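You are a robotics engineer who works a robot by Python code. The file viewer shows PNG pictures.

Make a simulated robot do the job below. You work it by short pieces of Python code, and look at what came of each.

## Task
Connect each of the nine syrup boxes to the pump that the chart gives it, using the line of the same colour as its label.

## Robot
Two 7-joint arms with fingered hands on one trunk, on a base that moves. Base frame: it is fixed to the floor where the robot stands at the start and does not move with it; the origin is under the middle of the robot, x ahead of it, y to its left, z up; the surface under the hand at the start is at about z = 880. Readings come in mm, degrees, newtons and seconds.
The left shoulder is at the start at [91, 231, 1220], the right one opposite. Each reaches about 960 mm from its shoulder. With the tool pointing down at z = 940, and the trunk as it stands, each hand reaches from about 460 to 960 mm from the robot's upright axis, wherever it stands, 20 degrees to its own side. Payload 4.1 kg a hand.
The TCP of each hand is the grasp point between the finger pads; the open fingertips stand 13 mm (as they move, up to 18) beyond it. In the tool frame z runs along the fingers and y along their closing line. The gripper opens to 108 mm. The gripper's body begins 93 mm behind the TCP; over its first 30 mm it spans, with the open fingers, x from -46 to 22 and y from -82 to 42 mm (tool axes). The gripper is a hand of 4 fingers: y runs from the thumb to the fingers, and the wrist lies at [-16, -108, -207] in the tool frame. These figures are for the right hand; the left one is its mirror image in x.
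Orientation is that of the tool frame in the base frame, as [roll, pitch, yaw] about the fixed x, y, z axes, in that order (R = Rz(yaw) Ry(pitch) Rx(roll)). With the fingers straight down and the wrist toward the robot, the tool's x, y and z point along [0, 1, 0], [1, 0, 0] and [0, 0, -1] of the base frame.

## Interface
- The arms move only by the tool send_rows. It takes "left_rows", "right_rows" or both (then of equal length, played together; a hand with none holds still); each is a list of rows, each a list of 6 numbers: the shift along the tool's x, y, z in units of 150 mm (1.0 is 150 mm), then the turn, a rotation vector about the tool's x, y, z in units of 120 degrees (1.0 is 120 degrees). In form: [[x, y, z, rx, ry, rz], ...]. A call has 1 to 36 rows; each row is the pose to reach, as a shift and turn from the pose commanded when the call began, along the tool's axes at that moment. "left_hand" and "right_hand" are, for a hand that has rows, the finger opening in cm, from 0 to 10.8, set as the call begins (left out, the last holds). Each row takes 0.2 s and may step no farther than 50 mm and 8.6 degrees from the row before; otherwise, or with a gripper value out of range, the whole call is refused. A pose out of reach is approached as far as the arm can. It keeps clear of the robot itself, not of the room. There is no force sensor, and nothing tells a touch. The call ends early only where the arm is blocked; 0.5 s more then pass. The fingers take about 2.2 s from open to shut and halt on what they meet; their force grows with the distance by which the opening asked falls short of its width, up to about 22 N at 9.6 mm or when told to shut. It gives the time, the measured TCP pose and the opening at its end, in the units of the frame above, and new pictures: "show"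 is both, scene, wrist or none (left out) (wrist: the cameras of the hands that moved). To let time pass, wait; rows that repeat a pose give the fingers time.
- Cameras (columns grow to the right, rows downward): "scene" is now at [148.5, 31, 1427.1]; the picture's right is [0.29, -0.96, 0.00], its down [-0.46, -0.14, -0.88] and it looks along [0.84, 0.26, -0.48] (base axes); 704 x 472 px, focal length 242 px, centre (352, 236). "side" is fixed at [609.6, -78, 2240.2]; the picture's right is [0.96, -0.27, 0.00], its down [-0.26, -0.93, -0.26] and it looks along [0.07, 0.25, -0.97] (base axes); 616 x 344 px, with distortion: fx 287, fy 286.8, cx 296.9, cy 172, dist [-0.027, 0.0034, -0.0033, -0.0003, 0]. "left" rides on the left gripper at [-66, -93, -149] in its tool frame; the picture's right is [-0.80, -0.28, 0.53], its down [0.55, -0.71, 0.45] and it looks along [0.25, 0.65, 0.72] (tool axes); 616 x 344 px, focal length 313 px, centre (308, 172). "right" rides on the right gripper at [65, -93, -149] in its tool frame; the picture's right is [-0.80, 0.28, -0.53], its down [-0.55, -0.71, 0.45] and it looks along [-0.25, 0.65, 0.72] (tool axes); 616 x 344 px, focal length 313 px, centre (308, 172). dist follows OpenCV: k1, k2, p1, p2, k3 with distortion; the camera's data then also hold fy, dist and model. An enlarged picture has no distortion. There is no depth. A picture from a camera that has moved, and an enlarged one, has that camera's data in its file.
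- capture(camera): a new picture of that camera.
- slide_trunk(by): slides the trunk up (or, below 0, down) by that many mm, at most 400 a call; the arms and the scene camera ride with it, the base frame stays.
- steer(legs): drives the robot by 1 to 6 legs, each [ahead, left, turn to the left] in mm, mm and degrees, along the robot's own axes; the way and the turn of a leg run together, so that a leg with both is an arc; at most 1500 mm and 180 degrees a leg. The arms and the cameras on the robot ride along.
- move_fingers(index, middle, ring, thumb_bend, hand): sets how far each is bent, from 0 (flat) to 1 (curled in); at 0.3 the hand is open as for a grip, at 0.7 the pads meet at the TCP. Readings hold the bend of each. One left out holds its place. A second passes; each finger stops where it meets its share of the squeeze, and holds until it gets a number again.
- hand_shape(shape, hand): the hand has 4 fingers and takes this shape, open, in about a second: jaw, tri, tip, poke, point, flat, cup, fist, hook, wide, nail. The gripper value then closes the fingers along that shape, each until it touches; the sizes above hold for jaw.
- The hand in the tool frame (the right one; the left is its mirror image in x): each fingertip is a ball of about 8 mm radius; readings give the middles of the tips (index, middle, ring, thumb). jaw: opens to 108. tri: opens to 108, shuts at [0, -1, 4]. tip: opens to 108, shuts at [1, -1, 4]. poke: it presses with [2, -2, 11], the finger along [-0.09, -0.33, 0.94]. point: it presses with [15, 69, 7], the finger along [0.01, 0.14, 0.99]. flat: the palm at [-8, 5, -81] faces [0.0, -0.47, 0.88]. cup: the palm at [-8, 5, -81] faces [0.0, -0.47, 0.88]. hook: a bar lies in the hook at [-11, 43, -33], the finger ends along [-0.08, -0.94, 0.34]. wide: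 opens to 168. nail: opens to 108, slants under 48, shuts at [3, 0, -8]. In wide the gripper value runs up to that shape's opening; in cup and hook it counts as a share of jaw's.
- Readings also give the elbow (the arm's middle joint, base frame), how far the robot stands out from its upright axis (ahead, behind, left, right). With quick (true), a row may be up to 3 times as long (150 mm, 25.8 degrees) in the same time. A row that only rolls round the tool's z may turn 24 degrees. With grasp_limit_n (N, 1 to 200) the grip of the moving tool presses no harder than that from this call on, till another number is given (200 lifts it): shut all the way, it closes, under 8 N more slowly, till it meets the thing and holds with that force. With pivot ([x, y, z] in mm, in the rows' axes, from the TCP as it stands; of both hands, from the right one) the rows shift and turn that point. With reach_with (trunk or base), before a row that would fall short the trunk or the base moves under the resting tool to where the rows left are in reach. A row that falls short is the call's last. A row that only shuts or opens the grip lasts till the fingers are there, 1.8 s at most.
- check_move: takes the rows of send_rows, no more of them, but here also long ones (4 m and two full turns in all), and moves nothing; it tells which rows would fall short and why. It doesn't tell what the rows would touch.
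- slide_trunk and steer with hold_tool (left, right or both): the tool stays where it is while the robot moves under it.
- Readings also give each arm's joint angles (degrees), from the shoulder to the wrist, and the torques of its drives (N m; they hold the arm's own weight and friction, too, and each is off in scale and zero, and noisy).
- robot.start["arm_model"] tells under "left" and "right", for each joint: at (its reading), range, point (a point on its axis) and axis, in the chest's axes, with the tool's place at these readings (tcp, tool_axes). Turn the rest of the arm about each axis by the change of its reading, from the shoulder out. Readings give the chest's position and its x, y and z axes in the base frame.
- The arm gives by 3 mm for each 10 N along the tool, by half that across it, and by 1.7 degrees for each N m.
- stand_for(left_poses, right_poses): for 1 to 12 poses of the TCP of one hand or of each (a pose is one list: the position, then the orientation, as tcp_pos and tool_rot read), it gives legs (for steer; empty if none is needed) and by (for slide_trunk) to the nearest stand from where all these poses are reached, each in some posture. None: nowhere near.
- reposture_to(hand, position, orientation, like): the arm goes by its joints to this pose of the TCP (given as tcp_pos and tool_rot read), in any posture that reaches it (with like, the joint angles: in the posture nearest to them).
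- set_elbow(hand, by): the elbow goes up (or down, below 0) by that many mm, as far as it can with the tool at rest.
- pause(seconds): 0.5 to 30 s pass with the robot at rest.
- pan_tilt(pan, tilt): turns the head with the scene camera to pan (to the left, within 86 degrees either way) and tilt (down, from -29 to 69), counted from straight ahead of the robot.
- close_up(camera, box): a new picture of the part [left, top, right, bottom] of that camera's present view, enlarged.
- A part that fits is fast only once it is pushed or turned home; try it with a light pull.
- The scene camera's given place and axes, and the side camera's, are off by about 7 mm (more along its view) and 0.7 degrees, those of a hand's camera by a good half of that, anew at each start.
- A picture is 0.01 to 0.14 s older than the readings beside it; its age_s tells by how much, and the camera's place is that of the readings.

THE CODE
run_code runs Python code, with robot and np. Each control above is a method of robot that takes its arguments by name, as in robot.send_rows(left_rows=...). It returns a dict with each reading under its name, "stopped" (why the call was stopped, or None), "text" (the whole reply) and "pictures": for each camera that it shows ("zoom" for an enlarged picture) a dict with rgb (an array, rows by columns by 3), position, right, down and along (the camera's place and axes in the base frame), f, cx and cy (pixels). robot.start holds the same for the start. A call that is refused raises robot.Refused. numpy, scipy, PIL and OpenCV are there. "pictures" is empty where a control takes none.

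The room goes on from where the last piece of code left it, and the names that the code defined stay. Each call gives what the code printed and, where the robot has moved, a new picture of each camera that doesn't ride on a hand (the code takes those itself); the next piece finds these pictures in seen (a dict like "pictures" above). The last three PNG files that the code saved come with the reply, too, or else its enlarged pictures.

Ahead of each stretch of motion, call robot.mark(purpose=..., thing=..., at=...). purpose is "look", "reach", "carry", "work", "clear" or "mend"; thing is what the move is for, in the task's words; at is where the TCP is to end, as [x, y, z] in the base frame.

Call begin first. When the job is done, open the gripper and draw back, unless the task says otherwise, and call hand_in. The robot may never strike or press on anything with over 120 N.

Request:
begin()

```text
The code runs in /workdir/runs/start0.
time_s: 0.0
left_tcp_pos: [513.3, 414.4, 1474.0]
left_tool_rot: [-180.0, 0.1, 90.0]
left_opening: 107.7
left_shape: jaw
left_bend: [0.3, 0.3, 0.3, 0.3]
left_fingertips: [[-9.6, 61.0, 3.9], [10.5, 62.5, 4.2], [28.5, 61.6, -0.1], [7.5, -60.9, 2.0]]
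left_joint angles: [106.5, 82.9, -39.0, 92.8, 95.5, -115.4, 38.0]
left_joint torques: [14.44, -0.47, 6.84, -1.99, -1.36, 0.87, 0.05]
left_elbow: [253.1, 532.4, 1391.9]
right_tcp_pos: [488.2, 6.0, 1438.5]
right_tool_rot: [-180.0, 0.1, 89.9]
right_opening: 107.8
right_shape: jaw
right_bend: [0.3, 0.3, 0.3, 0.3]
right_fingertips: [[8.8, 61.2, 3.6], [-10.3, 61.6, 4.3], [-28.1, 62.2, 0.3], [-6.9, -61.2, 1.8]]
right_joint angles: [139.0, 50.3, -73.8, 101.9, 108.0, -96.3, 83.9]
right_joint torques: [15.68, 4.73, 6.99, -5.93, -1.71, 0.22, -0.06]
right_elbow: [299.0, -324.2, 1535.5]
trunk travel left (down, up): [-700.0, 240.0]
robot x, y, heading: [-2.3, 3.5, -0.0]
stands out: [595.0, 289.0, 615.0, 384.0]
chest position: [2.9, 3.8, 1192.9]
chest axes: [[1.0, 0.0, -0.0032], [0.0, 1.0, -0.0015], [0.0032, 0.0015, 1.0]]
head pan, tilt: [17.1, 28.4]
at 0 s; pictures: scene, side
```

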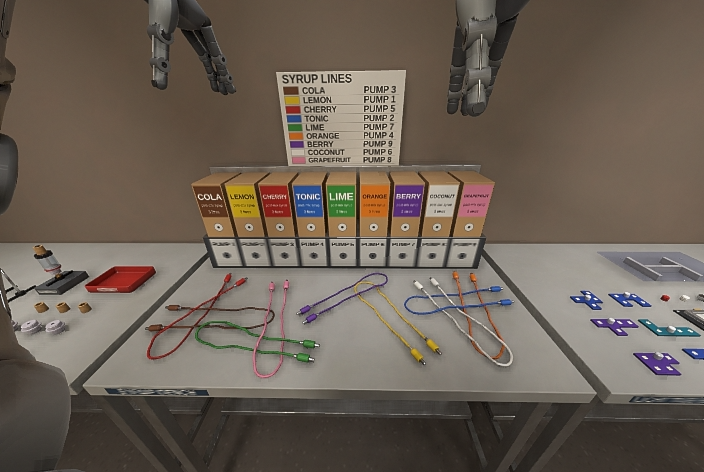

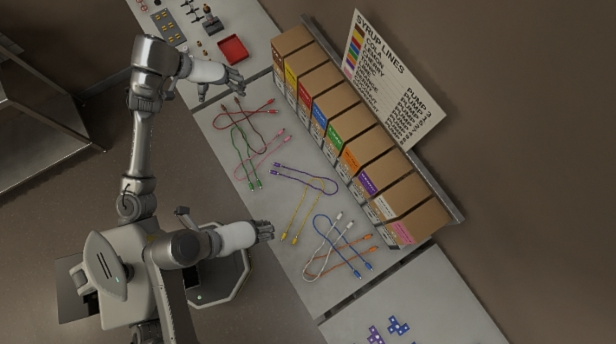

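```python
from PIL import Image
import json
print(robot.start.keys())
print(robot.start['arm_model'])
def save(p,name):
    Image.fromarray(p['rgb']).save(name)
r=robot.close_up(camera='scene',box=[260,60,420,170]); save(r['pictures']['zoom'],'a.png'); print(r['text'])
r=robot.close_up(camera='scene',box=[185,160,345,275]); save(r['pictures']['zoom'],'b.png')
r=robot.close_up(camera='scene',box=[340,160,500,275]); save(r['pictures']['zoom'],'c.png')
print({k:v for k,v in r['pictures']['zoom'].items() if k!='rgb'}, r['pictures']['zoom']['rgb'].shape)
```

```text
dict_keys(['stopped', 'text', 'time_s', 'left_tcp_pos', 'left_tool_rot', 'left_opening', 'left_shape', 'left_bend', 'left_fingertips', 'left_joint angles', 'left_joint torques', 'left_elbow', 'right_tcp_pos', 'right_tool_rot', 'right_opening', 'right_shape', 'right_bend', 'right_fingertips', 'right_joint angles', 'right_joint torques', 'right_elbow', 'trunk travel left (down, up)', 'robot x, y, heading', 'stands out', 'chest position', 'chest axes', 'head pan, tilt', 'pictures', 'arm_model'])
{'left': {'at': [106.48, 82.85, -38.97, 92.84, 95.47, -115.38, 38.01], 'range': [[-66.0, 170.0], [-23.0, 147.0], [-147.0, 147.0], [2.0, 144.0], [-164.0, 164.0], [-115.0, 115.0], [-172.0, 172.0]], 'point': [[66.1, 163.9, 0.8], [86.9, 229.2, 27.6], [132.1, 325.2, 71.6], [248.0, 532.8, 199.4], [293.3, 499.3, 294.1], [394.0, 425.4, 491.7], [427.3, 425.5, 448.0]], 'axis': [[0.001, -0.9549, -0.2969], [-0.2866, -0.2847, 0.9148], [-0.3939, -0.8354, -0.3834], [0.8593, -0.1865, -0.4763], [-0.3065, 0.5579, -0.7713], [-0.4896, -0.7873, -0.3749], [-0.6062, -0.0017, 0.7953]], 'slides': [False, False, False, False, False, False, False], 'tcp': [503.4, 409.7, 285.3], 'tool_axes': [[-0.0001, 1.0, 0.002], [1.0, 0.0001, 0.0055], [0.0055, 0.002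, -1.0]]}, 'right': {'at': [138.99, 50.32, -73.81, 101.89, 108.02, -96.27, 83.92], 'range': [[-66.0, 170.0], [-23.0, 147.0], [-147.0, 147.0], [2.0, 144.0], [-164.0, 164.0], [-115.0, 115.0], [-172.0, 172.0]], 'point': [[66.1, -167.4, 0.3], [80.3, -229.8, 36.7], [143.1, -268.4, 124.7], [293.9, -329.0, 340.2], [313.5, -228.9, 382.0], [369.0, -14.1, 455.5], [402.3, -14.0, 411.8]], 'axis': [[-0.001, -0.9558, 0.2941], [0.7566, -0.193, -0.6247], [0.547, -0.3365, 0.7665], [-0.8265, -0.0716, 0.5584], [0.0175, 0.9881, 0.1526], [0.7908, -0.1071, 0.6027], [0.6063, 0.0016, -0.7952]], 'slides': [False, False, False, False, False, False, False], 'tcp': [478.4, 2.5, 249.2], 'tool_axes': [[0.0, 1.0, 0.0019], [1.0, 0.0, 0.0056], [0.0056, 0.002, -1.0]]}}
4.29 times; it has an f, cx and cy of its own
{'position': array([ 148.5,   31. , 1427.1]), 'right': array([ 2.947e-01, -9.556e-01,  4.000e-04]), 'down': array([-0.4574, -0.1415, -0.8779]), 'along': array([ 0.839 ,  0.2585, -0.4788]), 'f': 992.2, 'cx': 72.9, 'cy': 311.9, 'age_s': 0.074} (472, 704, 3)
at 0 s; pictures: a.png, b.png, c.png
```

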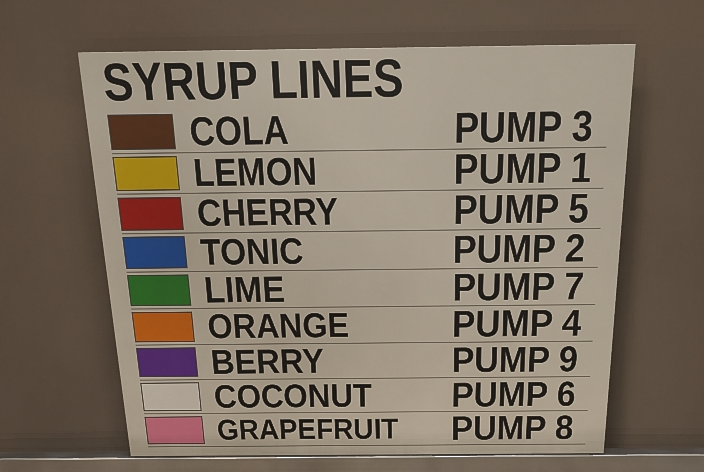

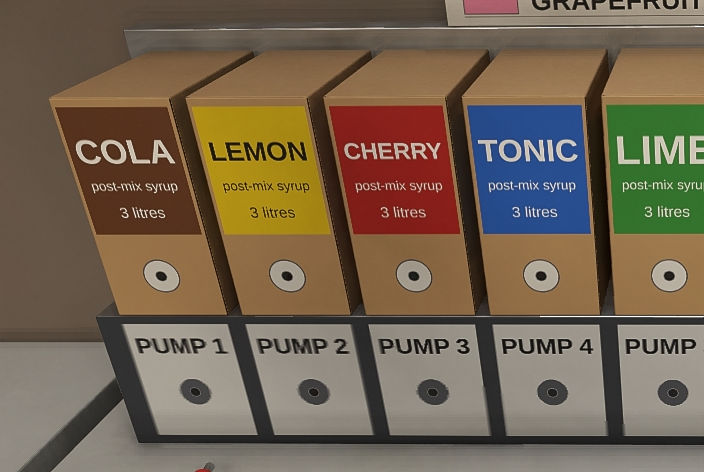

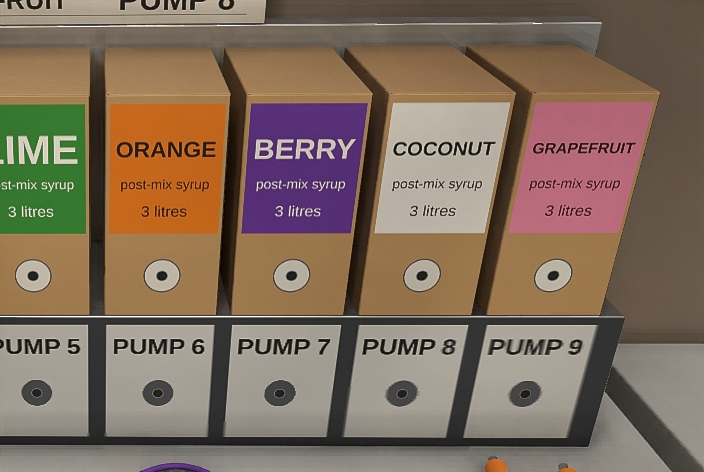

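```python
r=robot.close_up(camera='scene',box=[135,255,335,390]); save(r['pictures']['zoom'],'a.png'); print(r['text'])
r=robot.close_up(camera='scene',box=[285,255,465,375]); save(r['pictures']['zoom'],'b.png')
r=robot.close_up(camera='scene',box=[385,260,545,370]); save(r['pictures']['zoom'],'c.png')
```

```text
3.50 times; it has an f, cx and cy of its own
at 0 s; pictures: a.png, b.png, c.png
```

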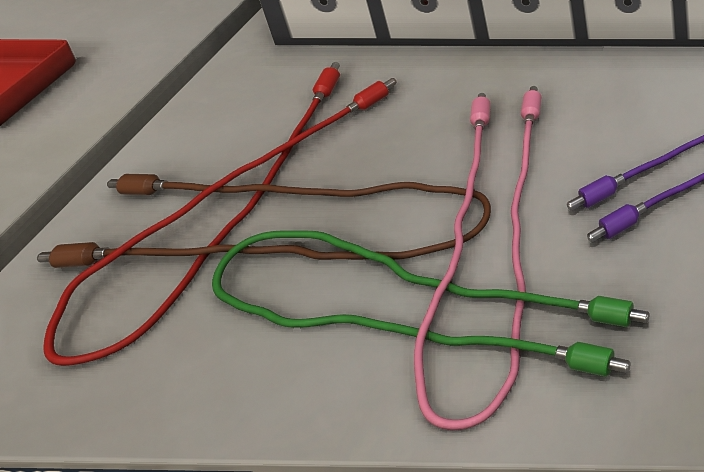

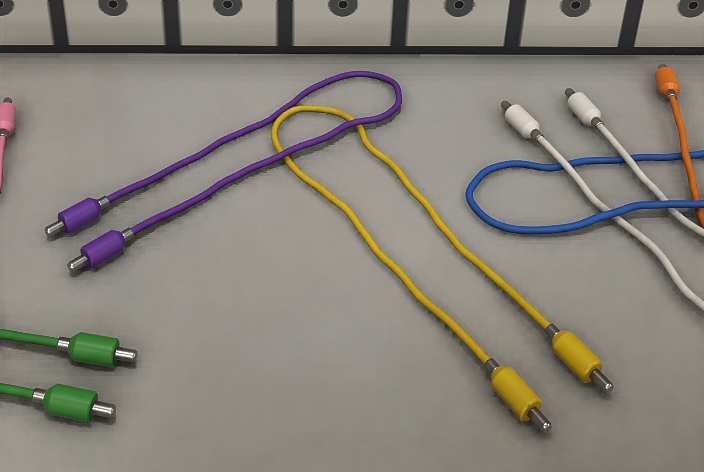

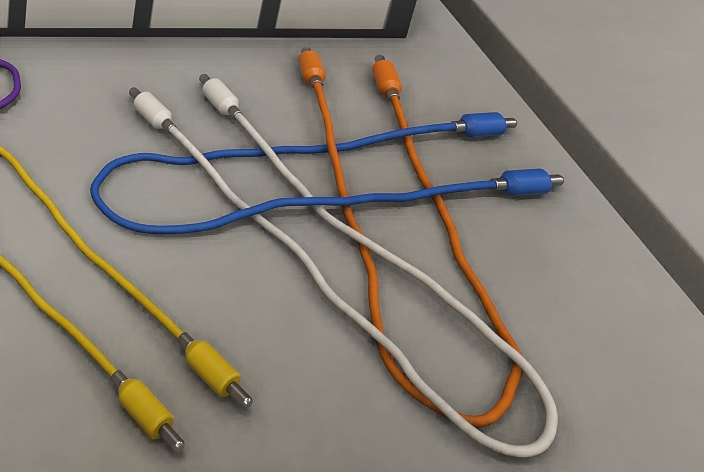

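```python
r=robot.close_up(camera='side',box=[180,85,360,200]); save(r['pictures']['zoom'],'a.png'); print(r['text'])
r=robot.close_up(camera='side',box=[230,150,410,290]); save(r['pictures']['zoom'],'b.png')
r=robot.capture(camera='right'); save(r['pictures']['right'],'c.png')
```

```text
3.00 times; it has an f, cx and cy of its own
at 0 s; pictures: a.png, b.png, c.png
```

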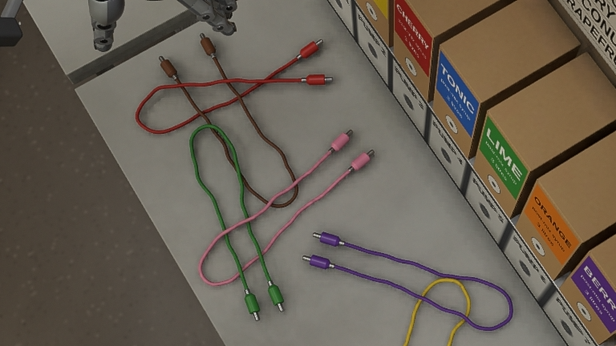

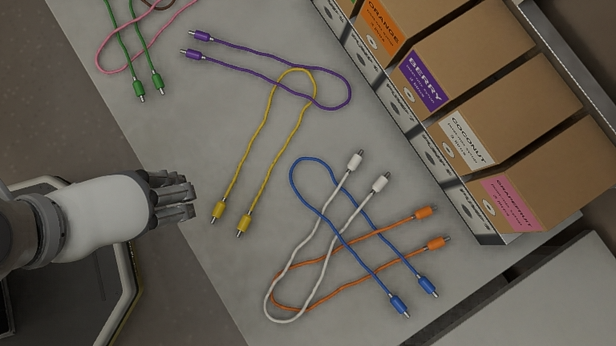

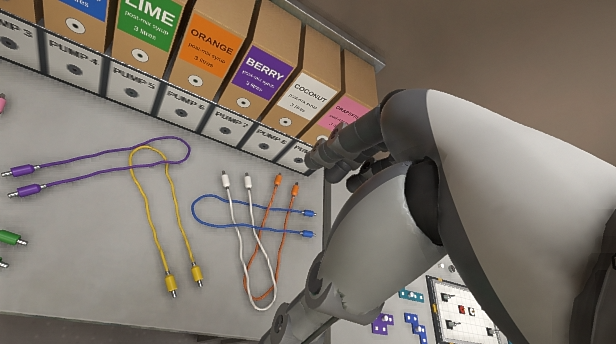

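```python
import cv2
from scipy.spatial.transform import Rotation as Rot
from scipy.optimize import least_squares
np.set_printoptions(precision=1,suppress=True,linewidth=160)
P0={}
for c in ['scene','side','left','right']:
    P0[c]=robot.capture(camera=c)['pictures'][c]
    print(c,{k:v for k,v in P0[c].items() if k!='rgb'})
save(P0['left'],'a.png')
def ray(p,u,v):
    x=(u-p['cx'])/p['f']; y=(v-p['cy'])/p.get('fy',p['f'])
    if p.get('dist') is not None:
        K=np.array([[p['f'],0,p['cx']],[0,p.get('fy',p['f']),p['cy']],[0,0,1.]])
        x,y=cv2.undistortPoints(np.array([[[u,v]]],float),K,np.array(p['dist'],float))[0,0]
    d=x*np.array(p['right'])+y*np.array(p['down'])+np.array(p['along'])
    return np.array(p['position'],float),d/np.linalg.norm(d)
def onz(p,u,v,z):
    o,d=ray(p,u,v); return o+d*(z-o[2])/d[2]
def proj(p,X):
    q=np.array(X,float)-p['position']
    x,y,z=q@p['right'],q@p['down'],q@p['along']
    return np.stack([p['cx']+p['f']*x/z,p['cy']+p.get('fy',p['f'])*y/z],-1)
def tri(rays):
    A=np.zeros((3,3));b=np.zeros(3)
    for o,d in rays:
        M=np.eye(3)-np.outer(d,d);A+=M;b+=M@o
    X=np.linalg.solve(A,b)
    return X,[np.linalg.norm(np.cross(X-o,d)) for o,d in rays]
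def zoom(cam,box,name=None):
    p=robot.close_up(camera=cam,box=[int(round(b)) for b in box])['pictures']['zoom']
    if name: save(p,name)
    return p
z=zoom('left',[0,0,308,172],'b.png')
z=zoom('right',[0,0,308,172],'c.png')
```

```text
scene {'position': array([ 148.5,   31. , 1427.1]), 'right': array([ 0.3, -1. ,  0. ]), 'down': array([-0.5, -0.1, -0.9]), 'along': array([ 0.8,  0.3, -0.5]), 'f': 241.7, 'cx': 352.0, 'cy': 236.0, 'age_s': 0.074}
side {'position': array([ 609.6,  -78. , 2240.2]), 'right': array([ 1. , -0.3,  0. ]), 'down': array([-0.3, -0.9, -0.3]), 'along': array([ 0.1,  0.2, -1. ]), 'f': 287.0, 'cx': 296.9, 'cy': 172.0, 'fy': 286.8, 'dist': array([-0.,  0., -0., -0.,  0.]), 'model': 'radial', 'age_s': 0.087}
left {'position': array([ 419.1,  348.8, 1623.5]), 'right': array([-0.3, -0.8, -0.5]), 'down': array([-0.7,  0.5, -0.4]), 'along': array([ 0.6,  0.2, -0.7]), 'f': 313.0, 'cx': 308.0, 'cy': 172.0, 'age_s': 0.074}
right {'position': array([ 394.2,   75. , 1586.8]), 'right': array([ 0.3, -0.8,  0.5]), 'down': array([-0.7, -0.5, -0.4]), 'along': array([ 0.6, -0.3, -0.7]), 'f': 313.0, 'cx': 308.0, 'cy': 172.0, 'age_s': 0.095}
at 0 s; pictures: a.png, b.png, c.png
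```

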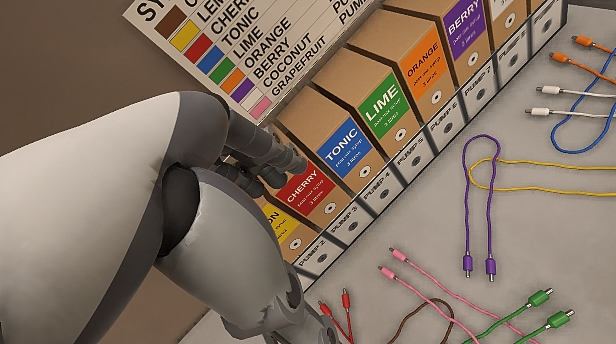

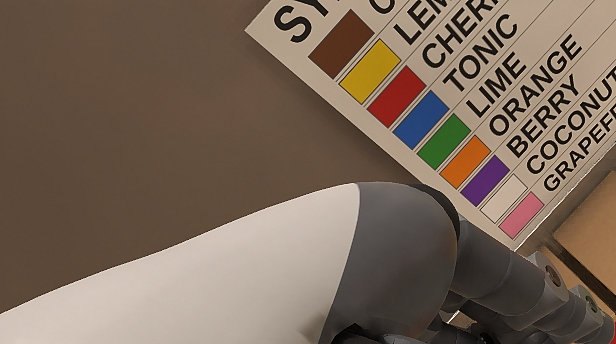

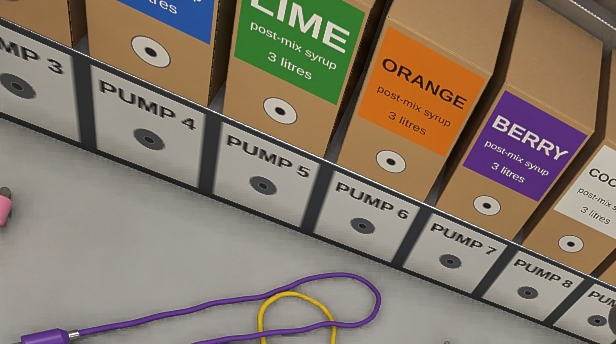

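```python
np.set_printoptions(precision=3,suppress=True,linewidth=160)
obs={'scene':{},'left':{},'right':{}}
for i,x in enumerate([218,248.5,279,310,341.5,373,405,437,470]): obs['scene']['b%d'%(i+1)]=(x,227)
for i,x in enumerate([227,256,284,313,342.5,372,402,431,462]): obs['scene']['p%d'%(i+1)]=(x,255)
obs['right']=dict(b4=(75,26),b5=(140,55),b6=(195,81),b7=(243,103),b8=(285,122),p4=(75,70),p5=(132,93),p6=(182,113),p7=(225,131),p8=(264,146))
obs['left']=dict(b2=(295,243),b3=(330,208),b4=(365,172),b5=(400,134),b6=(437,96),b7=(474,57),p2=(322,258),p3=(353,227),p4=(384,194),p5=(415,161),p6=(448,127),p7=(480,94),p8=(513,60),p9=(547,24))
def zoom_at(cam,u,v,k=6):
    H,W=P0[cam]['rgb'].shape[:2]
    w,h=W/k,H/k
    l=min(max(u-w/2,0),W-w); t=min(max(v-h/2,0),H-h)
    return zoom(cam,[l,t,l+w,t+h])
tiles=[];ZZ={}
for c in obs:
    for k,(u,v) in obs[c].items():
        z=zoom_at(c,u,v)
        o,d=ray(P0[c],u,v); uv=proj(z,o+d*800)
        ZZ[c,k]=(z,uv)
        im=cv2.getRectSubPix(z['rgb'],(120,120),(float(uv[0]),float(uv[1]))).copy()
        cv2.putText(im,c[0]+k,(2,12),0,0.45,(255,0,0),1)
        tiles.append(im)
def sheet(tiles,n,name):
    t=list(tiles)
    while len(t)%n: t.append(np.zeros_like(t[0]))
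    Image.fromarray(np.vstack([np.hstack(t[i:i+n]) for i in range(0,len(t),n)])).save(name)
sheet(tiles,9,'a.png')
for k in obs['scene']:
    rs=[ray(P0[c],*obs[c][k]) for c in obs if k in obs[c]]
    if len(rs)>1: print(k,*tri(rs))
```

```text
b2 [ 804.993  649.374 1020.766] [np.float64(9.616626229694466), np.float64(9.616626229694337)]
b3 [ 832.649  533.326 1024.377] [np.float64(8.026577115500924), np.float64(8.026577115501269)]
b4 [ 854.285  422.204 1037.712] [np.float64(13.42039457948789), np.float64(4.4095527649854915), np.float64(12.645492546101467)]
b5 [ 888.703  311.434 1037.662] [np.float64(12.321925264996695), np.float64(2.8006675425024277), np.float64(12.806757027486805)]
b6 [ 916.992  199.633 1040.318] [np.float64(11.22111946289997), np.float64(1.8166556891617216), np.float64(12.45265449241681)]
b7 [ 948.5     88.892 1041.373] [np.float64(10.927657580018703), np.float64(1.991589480561693), np.float64(12.769064522942875)]
b8 [ 994.012  -21.21  1032.592] [np.float64(11.591905178629514), np.float64(11.591905178629471)]
p2 [800.085 644.47  898.429] [np.float64(13.307536119328612), np.float64(13.307536119328363)]
p3 [827.566 531.198 902.963] [np.float64(11.126824937463846), np.float64(11.126824937463915)]
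p4 [853.399 421.842 915.562] [np.float64(14.769726974282992), np.float64(5.886988358090894), np.float64(12.381593575259975)]
p5 [887.553 311.761 914.562] [np.float64(13.952126388569651), np.float64(4.793002917335051), np.float64(11.838823193960994)]
p6 [917.597 199.774 917.82 ] [np.float64(12.151245432550951), np.float64(3.275119153627818), np.float64(11.77499329652541)]
p7 [949.25   90.29  917.557] [np.float64(13.268019632311109), np.float64(3.1590049373664892), np.float64(11.82286782212313)]
p8 [980.581 -17.98  919.166] [np.float64(11.189468069711323), np.float64(3.022628097460249), np.float64(11.071432471839255)]
p9 [1022.301 -140.567  912.115] [np.float64(5.228223953360836), np.float64(5.22822395336101)]
at 0 s; pictures: a.png
```

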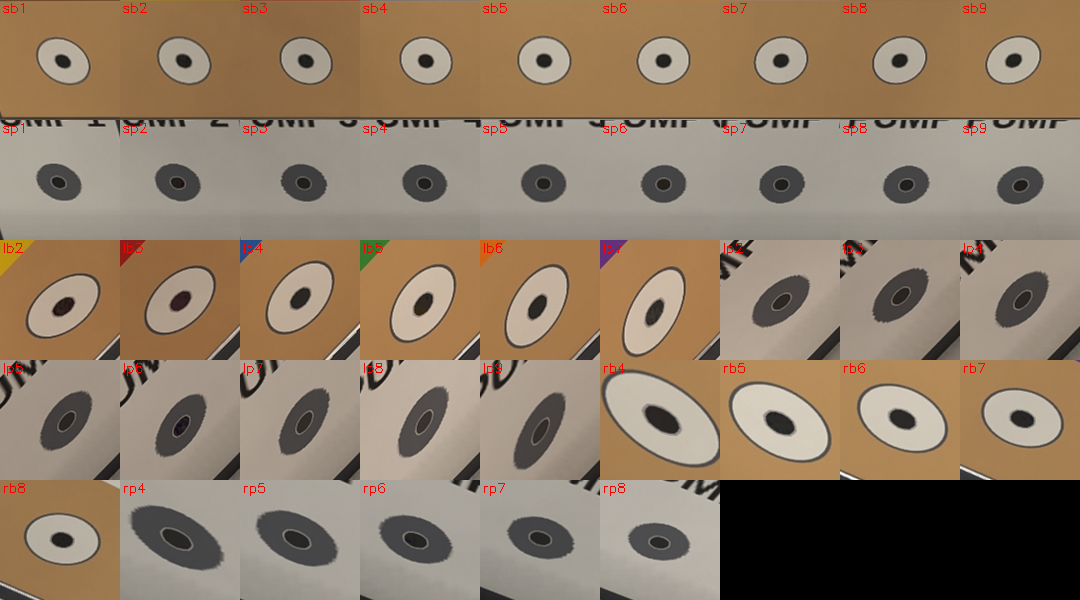

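```python
def dark_centre(z,uv,rad=40,kind='b'):
    g=cv2.GaussianBlur(z['rgb'].astype(np.float32).mean(2),(0,0),1.0)
    u,v=int(round(uv[0])),int(round(uv[1]))
    if kind=='b':
        c=np.percentile(g[v-6:v+7,u-6:u+7],10); w=np.percentile(g[max(v-25,0):v+25,max(u-25,0):u+25],90)
        m=(g<(c+w)/2).astype(np.uint8)
    else:
        m=(g<105).astype(np.uint8); m=cv2.morphologyEx(m,cv2.MORPH_CLOSE,np.ones((5,5),np.uint8))
    n,lab,st,ce=cv2.connectedComponentsWithStats(m)
    i=min(range(1,n),key=lambda i:np.hypot(*(ce[i]-uv))+(1e3 if st[i,4]<30 else 0))
    return ce[i]+0.5,st[i]
OB0=[]
for (c,k),(z,uv) in ZZ.items():
    ce,st=dark_centre(z,uv,kind=k[0])
    OB0.append((c,k,z,ce))
    print(c,k,ce-uv,st[2:],end=' | ')
tiles=[]
for u,v in [(313,345),(305,358),(308,315),(425,352),(235,280),(165,318),(280,286),(428,283),(465,277),(502,295)]:
    z=zoom_at('scene',u,v); o,d=ray(P0['scene'],u,v); uv=proj(z,o+d*800)
    tiles.append(cv2.getRectSubPix(z['rgb'],(260,240),(float(uv[0]),float(uv[1]))))
sheet(tiles,5,'a.png')
zoom('left',[490,270,616,344],'b.png')
zoom('right',[140,240,243,310],'c.png');
```

```text
scene b1 [3.519 1.881] [ 15  14 161] | scene b2 [4.487 1.592] [ 16  14 169] | scene b3 [6.43  1.733] [ 15  14 169] | scene b4 [6.406 1.691] [ 15  14 168] | scene b5 [4.663 1.397] [ 55  50 260] | scene b6 [3.386 1.342] [ 54  49 248] | scene b7 [1.585 1.266] [ 16  14 175] | scene b8 [0.242 0.423] [ 55  49 248] | scene b9 [-5.943  1.011] [ 16  14 178] | scene p1 [-0.516  2.622] [  44   37 1221] | scene p2 [-1.598  2.963] [  45   38 1289] | scene p3 [4.355 3.345] [  46   37 1307] | scene p4 [5.067 3.751] [  44   37 1273] | scene p5 [4.208 3.879] [  45   38 1305] | scene p6 [4.215 4.538] [  44   37 1281] | scene p7 [2.413 4.93 ] [  45   38 1306] | scene p8 [6.627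 5.239] [  46   38 1305] | scene p9 [0.87  5.747] [  46   38 1319] | left b2 [3.636 5.582] [ 76  67 495] | left b3 [-0.097 -0.074] [ 73  71 584] | left b4 [ 1.021 -1.061] [ 20  22 304] | left b5 [3.408 4.001] [ 68  80 560] | left b6 [-3.017  6.936] [ 66  86 579] | left b7 [-5.184 11.434] [ 65  92 620] | left p2 [1.494 1.664] [  57   51 1847] | left p3 [ 1.033 -4.121] [  56   54 1933] | left p4 [2.524 0.067] [  53   56 1909] | left p5 [6.562 1.416] [  51   59 1963] | left p6 [1.356 5.999] [  51   62 1984] | left p7 [4.621 2.132] [  51   66 2013] | left p8 [3.504 2.626] [  49   69 1973] | left p9 [-2.161 -4.921] [  616   344 36314] | right b4 [2.448 0.311] [ 35  29 662] | right b5 [0.337 2.082] [103  83 817] | right b6 [ 2.949 -0.029] [ 26  20 395] | right b7 [ 2.99  -0.433] [ 24  17 322] | right b8 [ 1.32  -1.233] [ 77  53 411] | right p4 [-3.008 -1.681] [  91   64 3753] | right p5 [-2.5   -1.073] [  81   56 3037] | right p6 [-3.586 -0.068] [  72   48 2483] | right p7 [ 1.346 -1.707] [  66   42 2075] | right p8 [-0.44  2.25] [  59   36 1670] |
at 0 s; pictures: a.png, b.png, c.png
```

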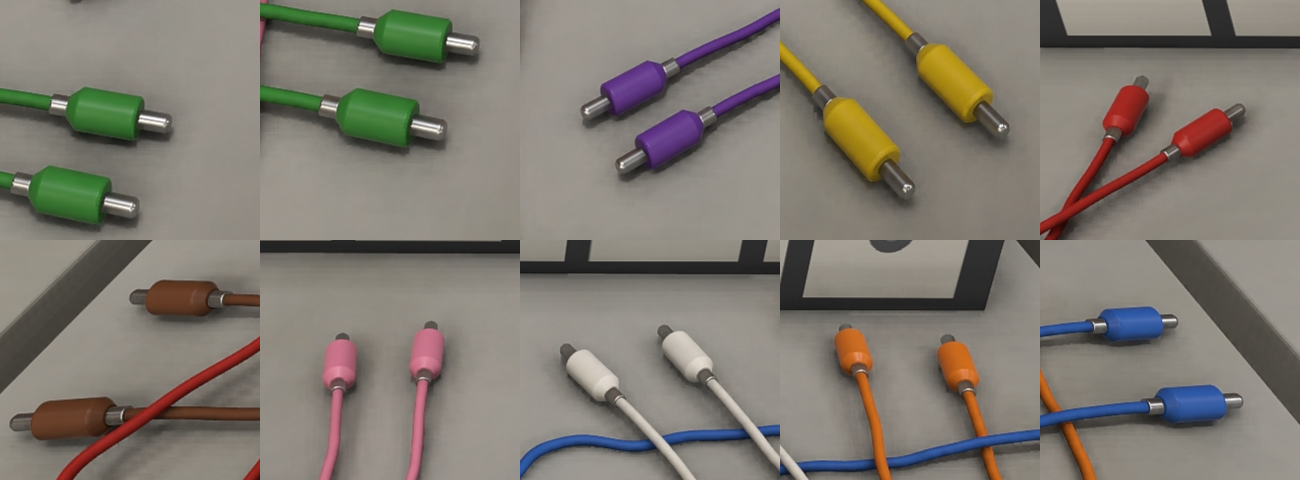

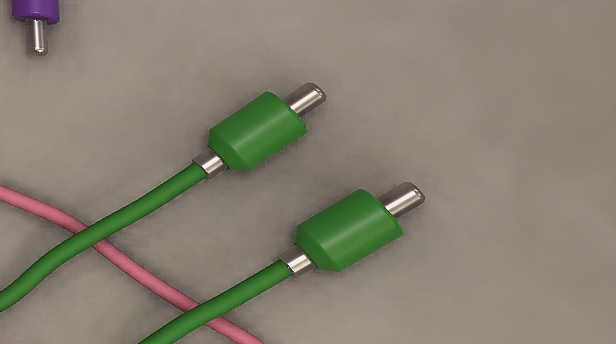

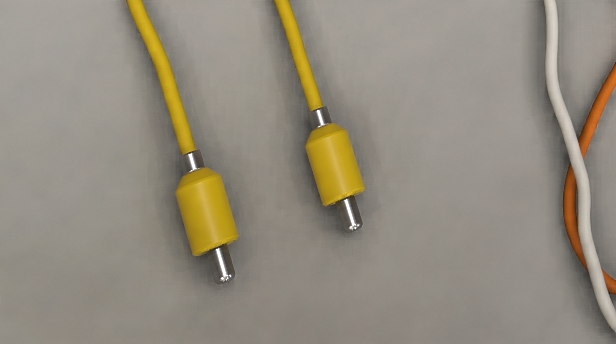

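```python
pl_px=dict(red1=(228.5,278),red2=(241,282),brown1=(174,307.5),brown2=(156,328),pink1=(272,286),pink2=(286,284),green1=(309,344),green2=(303,357),purple1=(305.5,309.5),purple2=(311,318),yellow1=(432.5,346),yellow2=(417,355.5),white1=(418.5,285),white2=(434,281),orange1=(456,275),orange2=(473,277),blue1=(495,288.5),blue2=(505,302))
def projd(p,X):
    q=np.array(X,float)-p['position']
    c=np.array([q@p['right'],q@p['down'],q@p['along']])
    if p.get('dist') is not None:
        K=np.array([[p['f'],0,p['cx']],[0,p.get('fy',p['f']),p['cy']],[0,0,1.]])
        return cv2.projectPoints(c[None],np.zeros(3),np.zeros(3),K,np.array(p['dist'],float))[0][0,0]
    return proj(p,X)
ZP={}
for c in ['scene','side','left','right']:
    tiles=[]
    for k,(u,v) in pl_px.items():
        X=onz(P0['scene'],u,v,868)
        uv=projd(P0[c],X); H,W=P0[c]['rgb'].shape[:2]
        if not(5<uv[0]<W-5 and 5<uv[1]<H-5): continue
        z=zoom_at(c,*uv); uv=proj(z,X); ZP[c,k]=(z,uv)
        im=cv2.getRectSubPix(z['rgb'],(160,160),(float(uv[0]),float(uv[1]))).copy()
        cv2.putText(im,k,(2,12),0,0.45,(255,0,0),1); cv2.circle(im,(80,80),2,(0,255,255),-1)
        tiles.append(im)
    if c!='scene': sheet(tiles,6,c+'.png')
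```

```text
at 0 s; pictures: side.png, left.png, right.png
```

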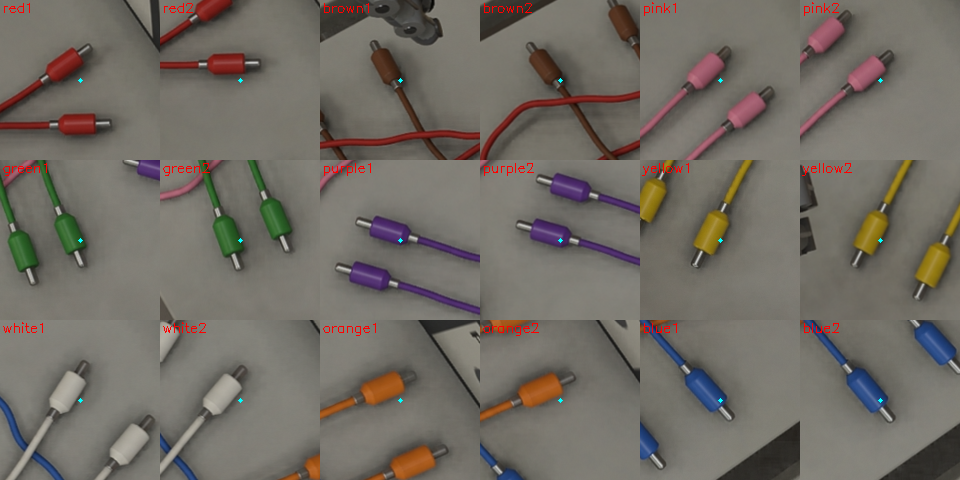

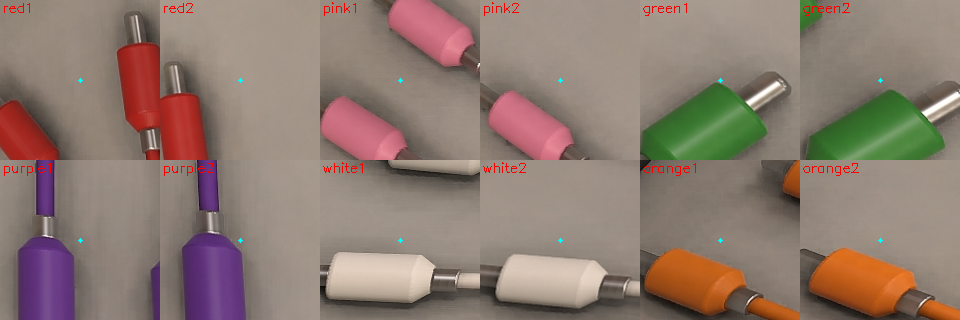

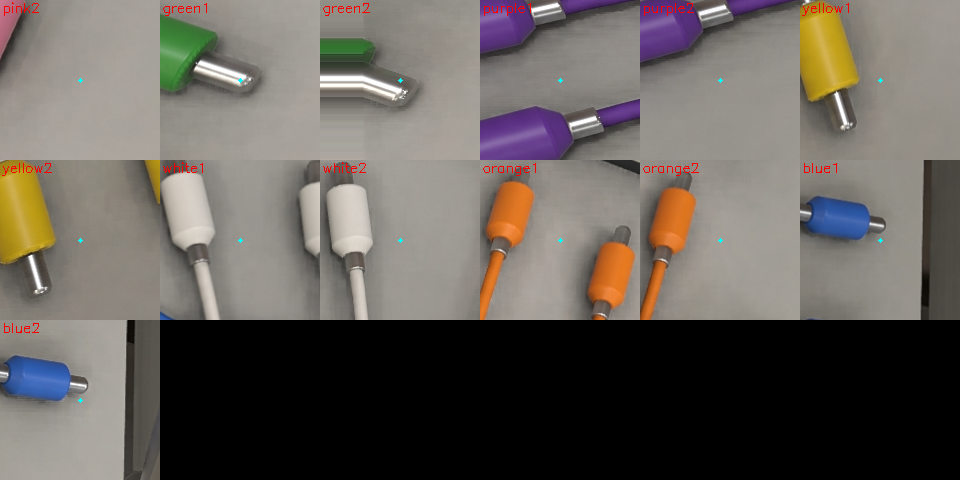

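```python
def colmask(rgb,col):
    hsv=cv2.cvtColor(cv2.GaussianBlur(rgb,(0,0),0.8),cv2.COLOR_RGB2HSV).astype(int); h,s,v=hsv[...,0],hsv[...,1],hsv[...,2]
    if col=='red': m=((h<7)|(h>174))&(s>120)
    elif col=='brown': m=(h>=5)&(h<16)&(s>95)&(v<150)
    elif col=='pink': m=((h>155)|(h<2))&(s>55)&(s<160)
    elif col=='green': m=(h>42)&(h<80)&(s>70)
    elif col=='purple': m=(h>122)&(h<155)&(s>70)
    elif col=='yellow': m=(h>19)&(h<32)&(s>130)
    elif col=='orange': m=(h>=8)&(h<19)&(s>150)&(v>110)
    elif col=='blue': m=(h>100)&(h<120)&(s>80)
    elif col=='white':
        bg=np.median(v); m=(s<50)&(v>bg+14)
    return m.astype(np.uint8)
def body_blob(z,col,uv,X):
    m=colmask(z['rgb'],col)
    m=cv2.morphologyEx(m,cv2.MORPH_CLOSE,np.ones((3,3),np.uint8))
    sc=z['f']/((np.array(X)-z['position'])@z['along'])
    k=int(11*sc)|1
    m2=cv2.morphologyEx(m,cv2.MORPH_OPEN,cv2.getStructuringElement(cv2.MORPH_ELLIPSE,(k,k)))
    m2=cv2.dilate(m2,np.ones((5,5),np.uint8))&m
    n,lab,st,ce=cv2.connectedComponentsWithStats(m2)
    if n<2: return None
    i=min(range(1,n),key=lambda i:np.hypot(*(ce[i]-uv)))
    H,W=m.shape
    if st[i,0]==0 or st[i,1]==0 or st[i,0]+st[i,2]==W or st[i,1]+st[i,3]==H: return None
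    return ce[i]+0.5,(lab==i)
off={'scene':(0,0),'side':(-12,-10),'left':(-25,50),'right':(-60,-25)}
OBP=[];MK={}
for (c,k),(z,uv) in ZP.items():
    X=onz(P0['scene'],*pl_px[k],868)
    o=np.array(off[c],float)
    if c=='left' and k.startswith('red'): o=np.array([-65,50.])
    if c=='right' and k.startswith('purple'): o=np.array([-70,-60.])
    b=body_blob(z,k[:-1],uv+o,X)
    if b is None: print('miss',c,k); continue
    OBP.append((c,k,z,b[0])); MK[c,k]=(z,b[1])
    print(c,k,(b[0]-uv).round(),end=' | ')
def camcorr(p,e):
    R=np.stack([p['right'],p['down'],p['along']],1)
    q=dict(p); q['position']=p['position']+R@e[:3]
    R2=R@Rot.from_rotvec(np.radians(e[3:6])).as_matrix()
    q['right'],q['down'],q['along']=R2.T
    return q
cams=['scene','side','left','right']
OB=[o for o in OB0 if (o[0],o[1])!=('left','p9')]+[o for o in OBP if not(o[0]=='right' and o[1] in('pink2','green1','green2'))]
pk=list(pl_px)
def unpack(x):
    E={c:x[6*i:6*i+6] for i,c in enumerate(cams)}
    th,d,l0,pitch,zb,zp,dp,zpl=x[24:32]
    n=np.array([np.cos(th),np.sin(th),0]);t=np.array([-n[1],n[0],0])
    X={}
    for i in range(9):
        X['b%d'%(i+1)]=n*d+t*(l0-(i-4)*pitch)+[0,0,zb]
        X['p%d'%(i+1)]=n*(d+dp)+t*(l0-(i-4)*pitch)+[0,0,zp]
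    for i,k in enumerate(pk): X[k]=np.array([*x[32+2*i:34+2*i],zpl])
    return E,X
def res(x):
    E,X=unpack(x); r=[]
    for c,k,z,uv in OB:
        r+=list((proj(camcorr(z,E[c]),X[k])-uv)/(0.7 if len(k)==2 else 1.5))
    for c in cams:
        s=1 if c in('scene','side') else 0.55
        r+=list(E[c][:3]/(np.array([4,4,6])*s))+list(E[c][3:]/(0.45*s))
    return np.array(r)
x0=np.r_[np.zeros(24),np.radians(15.5),939,63,116,1038,915,0,868,np.concatenate([onz(P0['scene'],*pl_px[k],868)[:2] for k in pk])]
S=least_squares(res,x0,loss='soft_l1',x_scale='jac')
E,X=unpack(S.x); print(); print(E); print(np.degrees(S.x[24]),S.x[25:32]); 
sd=np.sqrt(np.diag(np.linalg.inv(S.jac.T@S.jac))); print(sd[24:32])
r=res(S.x)
for i,(c,k,z,uv) in enumerate(OB):
    if np.hypot(*r[2*i:2*i+2])>2.5: print(c,k,r[2*i:2*i+2])
print(np.sqrt(np.mean(r**2)))
```

```text
scene red1 [-4.  2.] | scene red2 [-3.  2.] | scene brown1 [-4.  1.] | scene brown2 [-6.  0.] | scene pink1 [-1.  4.] | scene pink2 [2. 4.] | scene green1 [-1.  0.] | scene green2 [-1.  3.] | scene purple1 [0. 0.] | scene purple2 [ 4. -0.] | scene yellow1 [-2. -3.] | scene yellow2 [-3. -3.] | scene white1 [-0.  0.] | scene white2 [2. 5.] | scene orange1 [-4.  1.] | scene orange2 [-0.  4.] | scene blue1 [5. 3.] | scene blue2 [6. 3.] | side red1 [-15. -14.] | side red2 [-13. -15.] | side brown1 [-14. -14.] | side brown2 [-14. -13.] | side pink1 [-14.  -8.] | side pink2 [-13.  -5.] | side green1 [-10.  -6.] | side green2 [-12.  -4.] | side purple1 [-10.  -8.] | side purple2 [-9. -6.] | side yellow1 [-8. -7.] | side yellow2 [-8. -7.] | side white1 [-13.  -7.] | side white2 [-18.  -5.] | side orange1 [-17. -11.] | side orange2 [-19.  -9.] | side blue1 [-14. -10.] | side blue2 [-13.  -9.] | left red1 [-56.  59.] | left red2 [-57.  57.]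 | left pink1 [-37.  55.] | left pink2 [-30.  49.] | left green1 [-18.  56.] | left green2 [-6. 65.] | left purple1 [-33.  46.] | left purple2 [-26.  45.] | left white1 [-19.  35.] | left white2 [-8. 39.] | left orange1 [-26.  41.] | left orange2 [-18.  42.] | miss right pink2
miss right green1
miss right green2
right purple1 [-98. -51.] | right purple2 [-91. -45.] | right yellow1 [-58. -29.] | right yellow2 [-63. -29.] | right white1 [-51. -31.] | right white2 [-49. -21.] | right orange1 [-48. -27.] | right orange2 [-47. -20.] | right blue1 [-41. -21.] | right blue2 [-42. -21.] | 
{'scene': array([-1.408, -5.015, -8.349,  0.19 , -0.972,  0.219]), 'side': array([-0.555, -1.239, -0.552,  0.219, -0.156, -0.07 ]), 'left': array([ 0.398,  0.922,  7.075,  0.286,  0.362, -0.294]), 'right': array([ 1.301,  0.449,  0.522, -0.414,  0.41 , -0.596])}
16.702402285699407 [ 926.401   43.875  112.938 1049.202  928.27    -1.486  879.725]
[0.005 4.915 2.679 0.843 5.791 6.593 0.489 6.779]
0.6097101015436418
at 0 s; pictures: none, as the robot has not moved
```

```python
AM=robot.start['arm_model']
def fk(side,q,full=False):
    m=AM[side]; R=np.eye(3); p=np.zeros(3); pts=[];axs=[]
    for i in range(7):
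        a=np.array(m['axis'][i]);a=a/np.linalg.norm(a); c=np.array(m['point'][i])
        pts.append(R@c+p); axs.append(R@a)
        Ri=Rot.from_rotvec(a*np.radians(q[i]-m['at'][i])).as_matrix()
        p=p+R@(c-Ri@c); R=R@Ri
    T=np.array(m['tool_axes']).T; U,_,V=np.linalg.svd(T);T=U@V
    out=(R@np.array(m['tcp'])+p,R@T)
    return out+(np.array(pts),np.array(axs)) if full else out
for s in ['left','right']:
    p,R,pts,axs=fk(s,AM[s]['at'],True)
    print(s,'wrist in tool',R.T@(pts[5]-p),'j7 axis',R.T@axs[6],'upper',np.linalg.norm(pts[3]-pts[1]),'fore',np.linalg.norm(pts[5]-pts[3]))
th=S.x[24]; n_=np.array([np.cos(th),np.sin(th),0]);t_=np.array([-n_[1],n_[0],0])
def torack(P): return np.array([P@n_,P@t_,P[2]])
for k in pk:
    z,m=MK['side',k]; zc=camcorr(z,E['side'])
    vv,uu=np.nonzero(m); Pp=np.array([onz(zc,u+.5,v+.5,880) for u,v in zip(uu,vv)])
    w,V=np.linalg.eigh(np.cov(Pp[:,:2].T)); 
    print(k,X[k][:2].round(),torack(X[k])[:2].round(),'axis',round((np.degrees(np.arctan2(V[1,1],V[0,1])-th)+90)%180-90),'size',(np.sqrt(w*12)).round(1))
sc=camcorr(P0['scene'],E['scene'])
for nm,uv in dict(FL=(84,388),FR=(597,394),rackL=(213,267),rackR=(478,268),backL=(232,243)).items(): print(nm,torack(onz(sc,*uv,869)))
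print('box top',[torack(onz(sc,342,184,z)) for z in (1200,1210,1220)])
zoom('side',[0,140,330,344],'a.png');
```

```text
left wrist in tool [  16.124 -108.262 -206.967] j7 axis [-0.    -0.602 -0.799] upper 384.24134342884025 fore 343.93320572459993
right wrist in tool [ -16.197 -108.243 -206.941] j7 axis [0.    0.602 0.799] upper 384.15862609083763 fore 343.6511457859554
red1 [676. 690.] [845. 466.] axis 10 size [19.5 32.9]
red2 [672. 631.] [824. 411.] axis -32 size [19.4 31.5]
brown1 [504. 747.] [698. 570.] axis 85 size [16.6 33.5]
brown2 [429. 723.] [619. 569.] axis -87 size [16.6 33.5]
pink1 [683. 507.] [800. 289.] axis 17 size [19.3 33.8]
pink2 [707. 463.] [810. 241.] axis 12 size [19.3 34. ]
green1 [513. 277.] [571. 117.] axis 83 size [17.7 32.3]
green2 [473. 273.] [532. 125.] axis 80 size [17.6 32.3]
purple1 [622. 344.] [695. 150.] axis -51 size [17.6 31.8]
purple2 [597. 310.] [661. 126.] axis -50 size [17.6 31.9]
yellow1 [606. -34.] [ 571. -207.] axis 31 size [17.8 31.6]
yellow2 [566.   3.] [ 543. -160.] axis 31 size [17.8 31.5]
white1 [841.  18.] [ 811. -224.] axis 24 size [15.5 31. ]
white2 [876. -34.] [ 829. -284.] axis 15 size [15.6 31.2]
orange1 [ 938. -107.] [ 868. -372.] axis -11 size [16.9 31.9]
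orange2 [ 942. -166.] [ 854. -430.] axis -10 size [16.7 32.1]
blue1 [ 900. -233.] [ 795. -482.] axis -80 size [17.5 32.3]
blue2 [ 838. -252.] [ 731. -482.] axis -82 size [17.4 32.2]
FL [456.588 619.101 869.   ]
FR [ 460.493 -539.789  869.   ]
rackL [930.719 570.581 869.   ]
rackR [ 929.681 -483.153  869.   ]
backL [1123.39   582.332  869.   ]
box top [array([ 953.457,   41.761, 1200.   ]), array([ 919.178,   39.494, 1210.   ]), array([ 884.9  ,   37.228, 1220.   ])]
at 0 s; pictures: a.png
```

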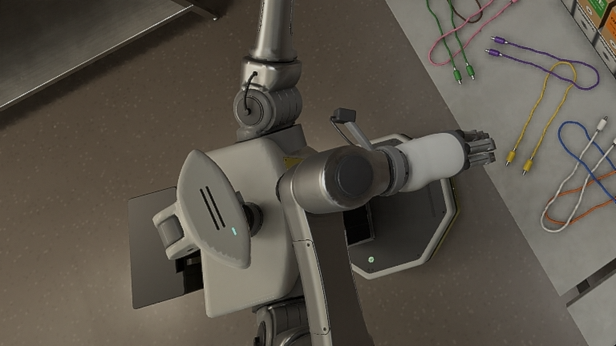

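```python
def Rz(a): return Rot.from_euler('z',a,degrees=True).as_matrix()
def toolR(side,psi,tilt,roll=0,opt='A'):
    # plug axis a at azimuth psi; fingers lean toward the plug tip by tilt; roll about plug axis
    a=np.array([1.,0,0]); T=np.radians(tilt)
    z=np.array([np.sin(T),0,-np.cos(T)]); xi=np.array([np.cos(T),0,np.sin(T)])
    sg=(1 if side=='right' else -1)*(1 if opt=='A' else -1)
    x=xi*sg; y=np.cross(z,x)
    return Rz(psi)@Rot.from_euler('x',roll*sg,degrees=True).as_matrix()@np.stack([x,y,z],1)
def ik(side,p,R,q0,it=60,null=0.15):
    lim=np.array(AM[side]['range']); mid=lim.mean(1); hw=(lim[:,1]-lim[:,0])/2
    q=np.array(q0,float)
    for k in range(it):
        pp,RR,pts,axs=fk(side,q,True)
        e=np.r_[(p-pp)/300,Rot.from_matrix(R@RR.T).as_rotvec()]
        J=np.vstack([np.cross(axs,pp-pts).T/300,axs.T])
        Ji=J.T@np.linalg.inv(J@J.T+1e-3*np.eye(6))
        g=-((q-mid)/hw)**5*null*(k<it-8)
        dq=Ji@e+(np.eye(7)-Ji@J)@g
        m=np.abs(dq).max()
        if m>0.35: dq*=0.35/m
        q=np.clip(q+np.degrees(dq),lim[:,0],lim[:,1])
        if m<2e-4: break
    pp,RR,pts,axs=fk(side,q,True)
    err=np.linalg.norm(p-pp)+np.degrees(np.linalg.norm(Rot.from_matrix(R@RR.T).as_rotvec()))
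    return q,err,np.minimum(q-lim[:,0],lim[:,1]-q).min(),pts[3]
PSI=dict(red1=10,red2=-32,brown1=85,brown2=93,pink1=17,pink2=12,green1=-97,green2=-100,purple1=129,purple2=130,yellow1=-149,yellow2=-149,white1=24,white2=15,orange1=-11,orange2=-10,blue1=-80,blue2=-82)
seeds={'left':[[60,40,-30,70,90,-60,30],[40,30,0,70,0,0,0],[40,30,0,70,-90,60,-60],[60,40,-30,70,90,-60,-100],[60,40,-30,70,90,-60,140]]}
seeds['right']=seeds['left']
import time
t0=time.time()
def best(side,P,R,stand):
    out=[]
    for s in seeds[side]:
        q,e,m,el=ik(side,P-np.array(stand),R,s,it=40)
        if e<2: out.append((m,q,el+stand))
    out.sort(key=lambda o:-o[0]); return out
stand=np.array([150,44,1250.])
for side in['left','right']:
    for k in ['b1','p1','b3','p3','b5','p5','b7','p7','b9','p9']:
        o=best(side,torack(X[k])-[17,0,0],toolR(side,0,40),stand)
        print(side,k,[(round(m),q.round().astype(int).tolist(),el.round().astype(int).tolist()) for m,q,el in o[:1]])
    for k in pk:
        if k[-1]=='2' and k!='red2': continue
        o=best(side,torack(X[k]),toolR(side,PSI[k],40),stand)
        print(side,k,[(round(m),q.round().astype(int).tolist(),el.round().astype(int).tolist()) for m,q,el in o[:1]])
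print(time.time()-t0)
```

```text
left b1 [(26, [75, 68, -77, 84, -138, 78, -35], [495, 560, 1293])]
left p1 [(34, [30, 25, -12, 81, -16, -81, 117], [445, 417, 969])]
left b3 [(27, [95, 44, -98, 83, -125, 88, -13], [592, 406, 1344])]
left p3 [(32, [85, 37, -101, 76, -132, 83, -7], [606, 386, 1267])]
left b5 [(24, [102, 13, -102, 56, -113, 91, -12], [610, 197, 1333])]
left p5 [(29, [91, 7, -103, 48, -120, 86, -8], [609, 178, 1244])]
left b7 []
left p7 []
left b9 []
left p9 []
left red1 [(29, [23, 13, -6, 85, -33, -86, 121], [405, 350, 920])]
left red2 [(40, [12, 33, -18, 104, -1, -66, 103], [328, 480, 940])]
left brown1 [(14, [77, -9, 108, 82, 54, 70, -39], [585, 169, 1143])]
left pink1 [(22, [86, 36, -121, 106, 59, -93, -140], [608, 379, 1262])]
left green1 [(18, [9, 48, -31, 126, -136, 49, -123], [299, 552, 990])]
left purple1 [(7, [78, 14, -117, 29, -37, 108, 74], [608, 259, 1166])]
left yellow1 [(34, [49, 11, -67, 98, 65, -49, 36], [526, 284, 1010])]
left white1 []
left orange1 []
left blue1 []
right b1 []
right p1 []
right b3 []
right p3 []
right b5 [(24, [102, 13, -102, 56, -113, 91, -12], [609, -109, 1331])]
right p5 [(28, [91, 6, -103, 48, -120, 87, -9], [608, -90, 1243])]
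right b7 [(27, [95, 44, -98, 82, -125, 88, -13], [593, -319, 1343])]
right p7 [(32, [85, 37, -101, 76, -132, 83, -7], [607, -298, 1267])]
right b9 [(27, [76, 68, -77, 85, -137, 78, -34], [496, -475, 1293])]
right p9 [(33, [30, 25, -12, 81, -16, -82, 117], [446, -330, 967])]
right red1 []
right red2 []
right brown1 []
right pink1 []
right green1 [(8, [83, -5, -92, 60, 125, -107, -77], [577, -36, 1177])]
right purple1 [(43, [36, 20, -47, 101, 59, -57, 34], [475, -281, 971])]
right yellow1 [(33, [75, 52, -114, 79, -39, 82, 91], [555, -405, 1229])]
right white1 [(36, [14, 18, -23, 106, -19, -79, 109], [344, -298, 901])]
right orange1 [(30, [27, 12, -6, 79, -34, -85, 123], [427, -255, 930])]
right blue1 [(25, [74, 2, 101, 53, 54, 81, -30], [599, -154, 1142])]
1.6798744201660156
at 0 s; pictures: none, as the robot has not moved
```

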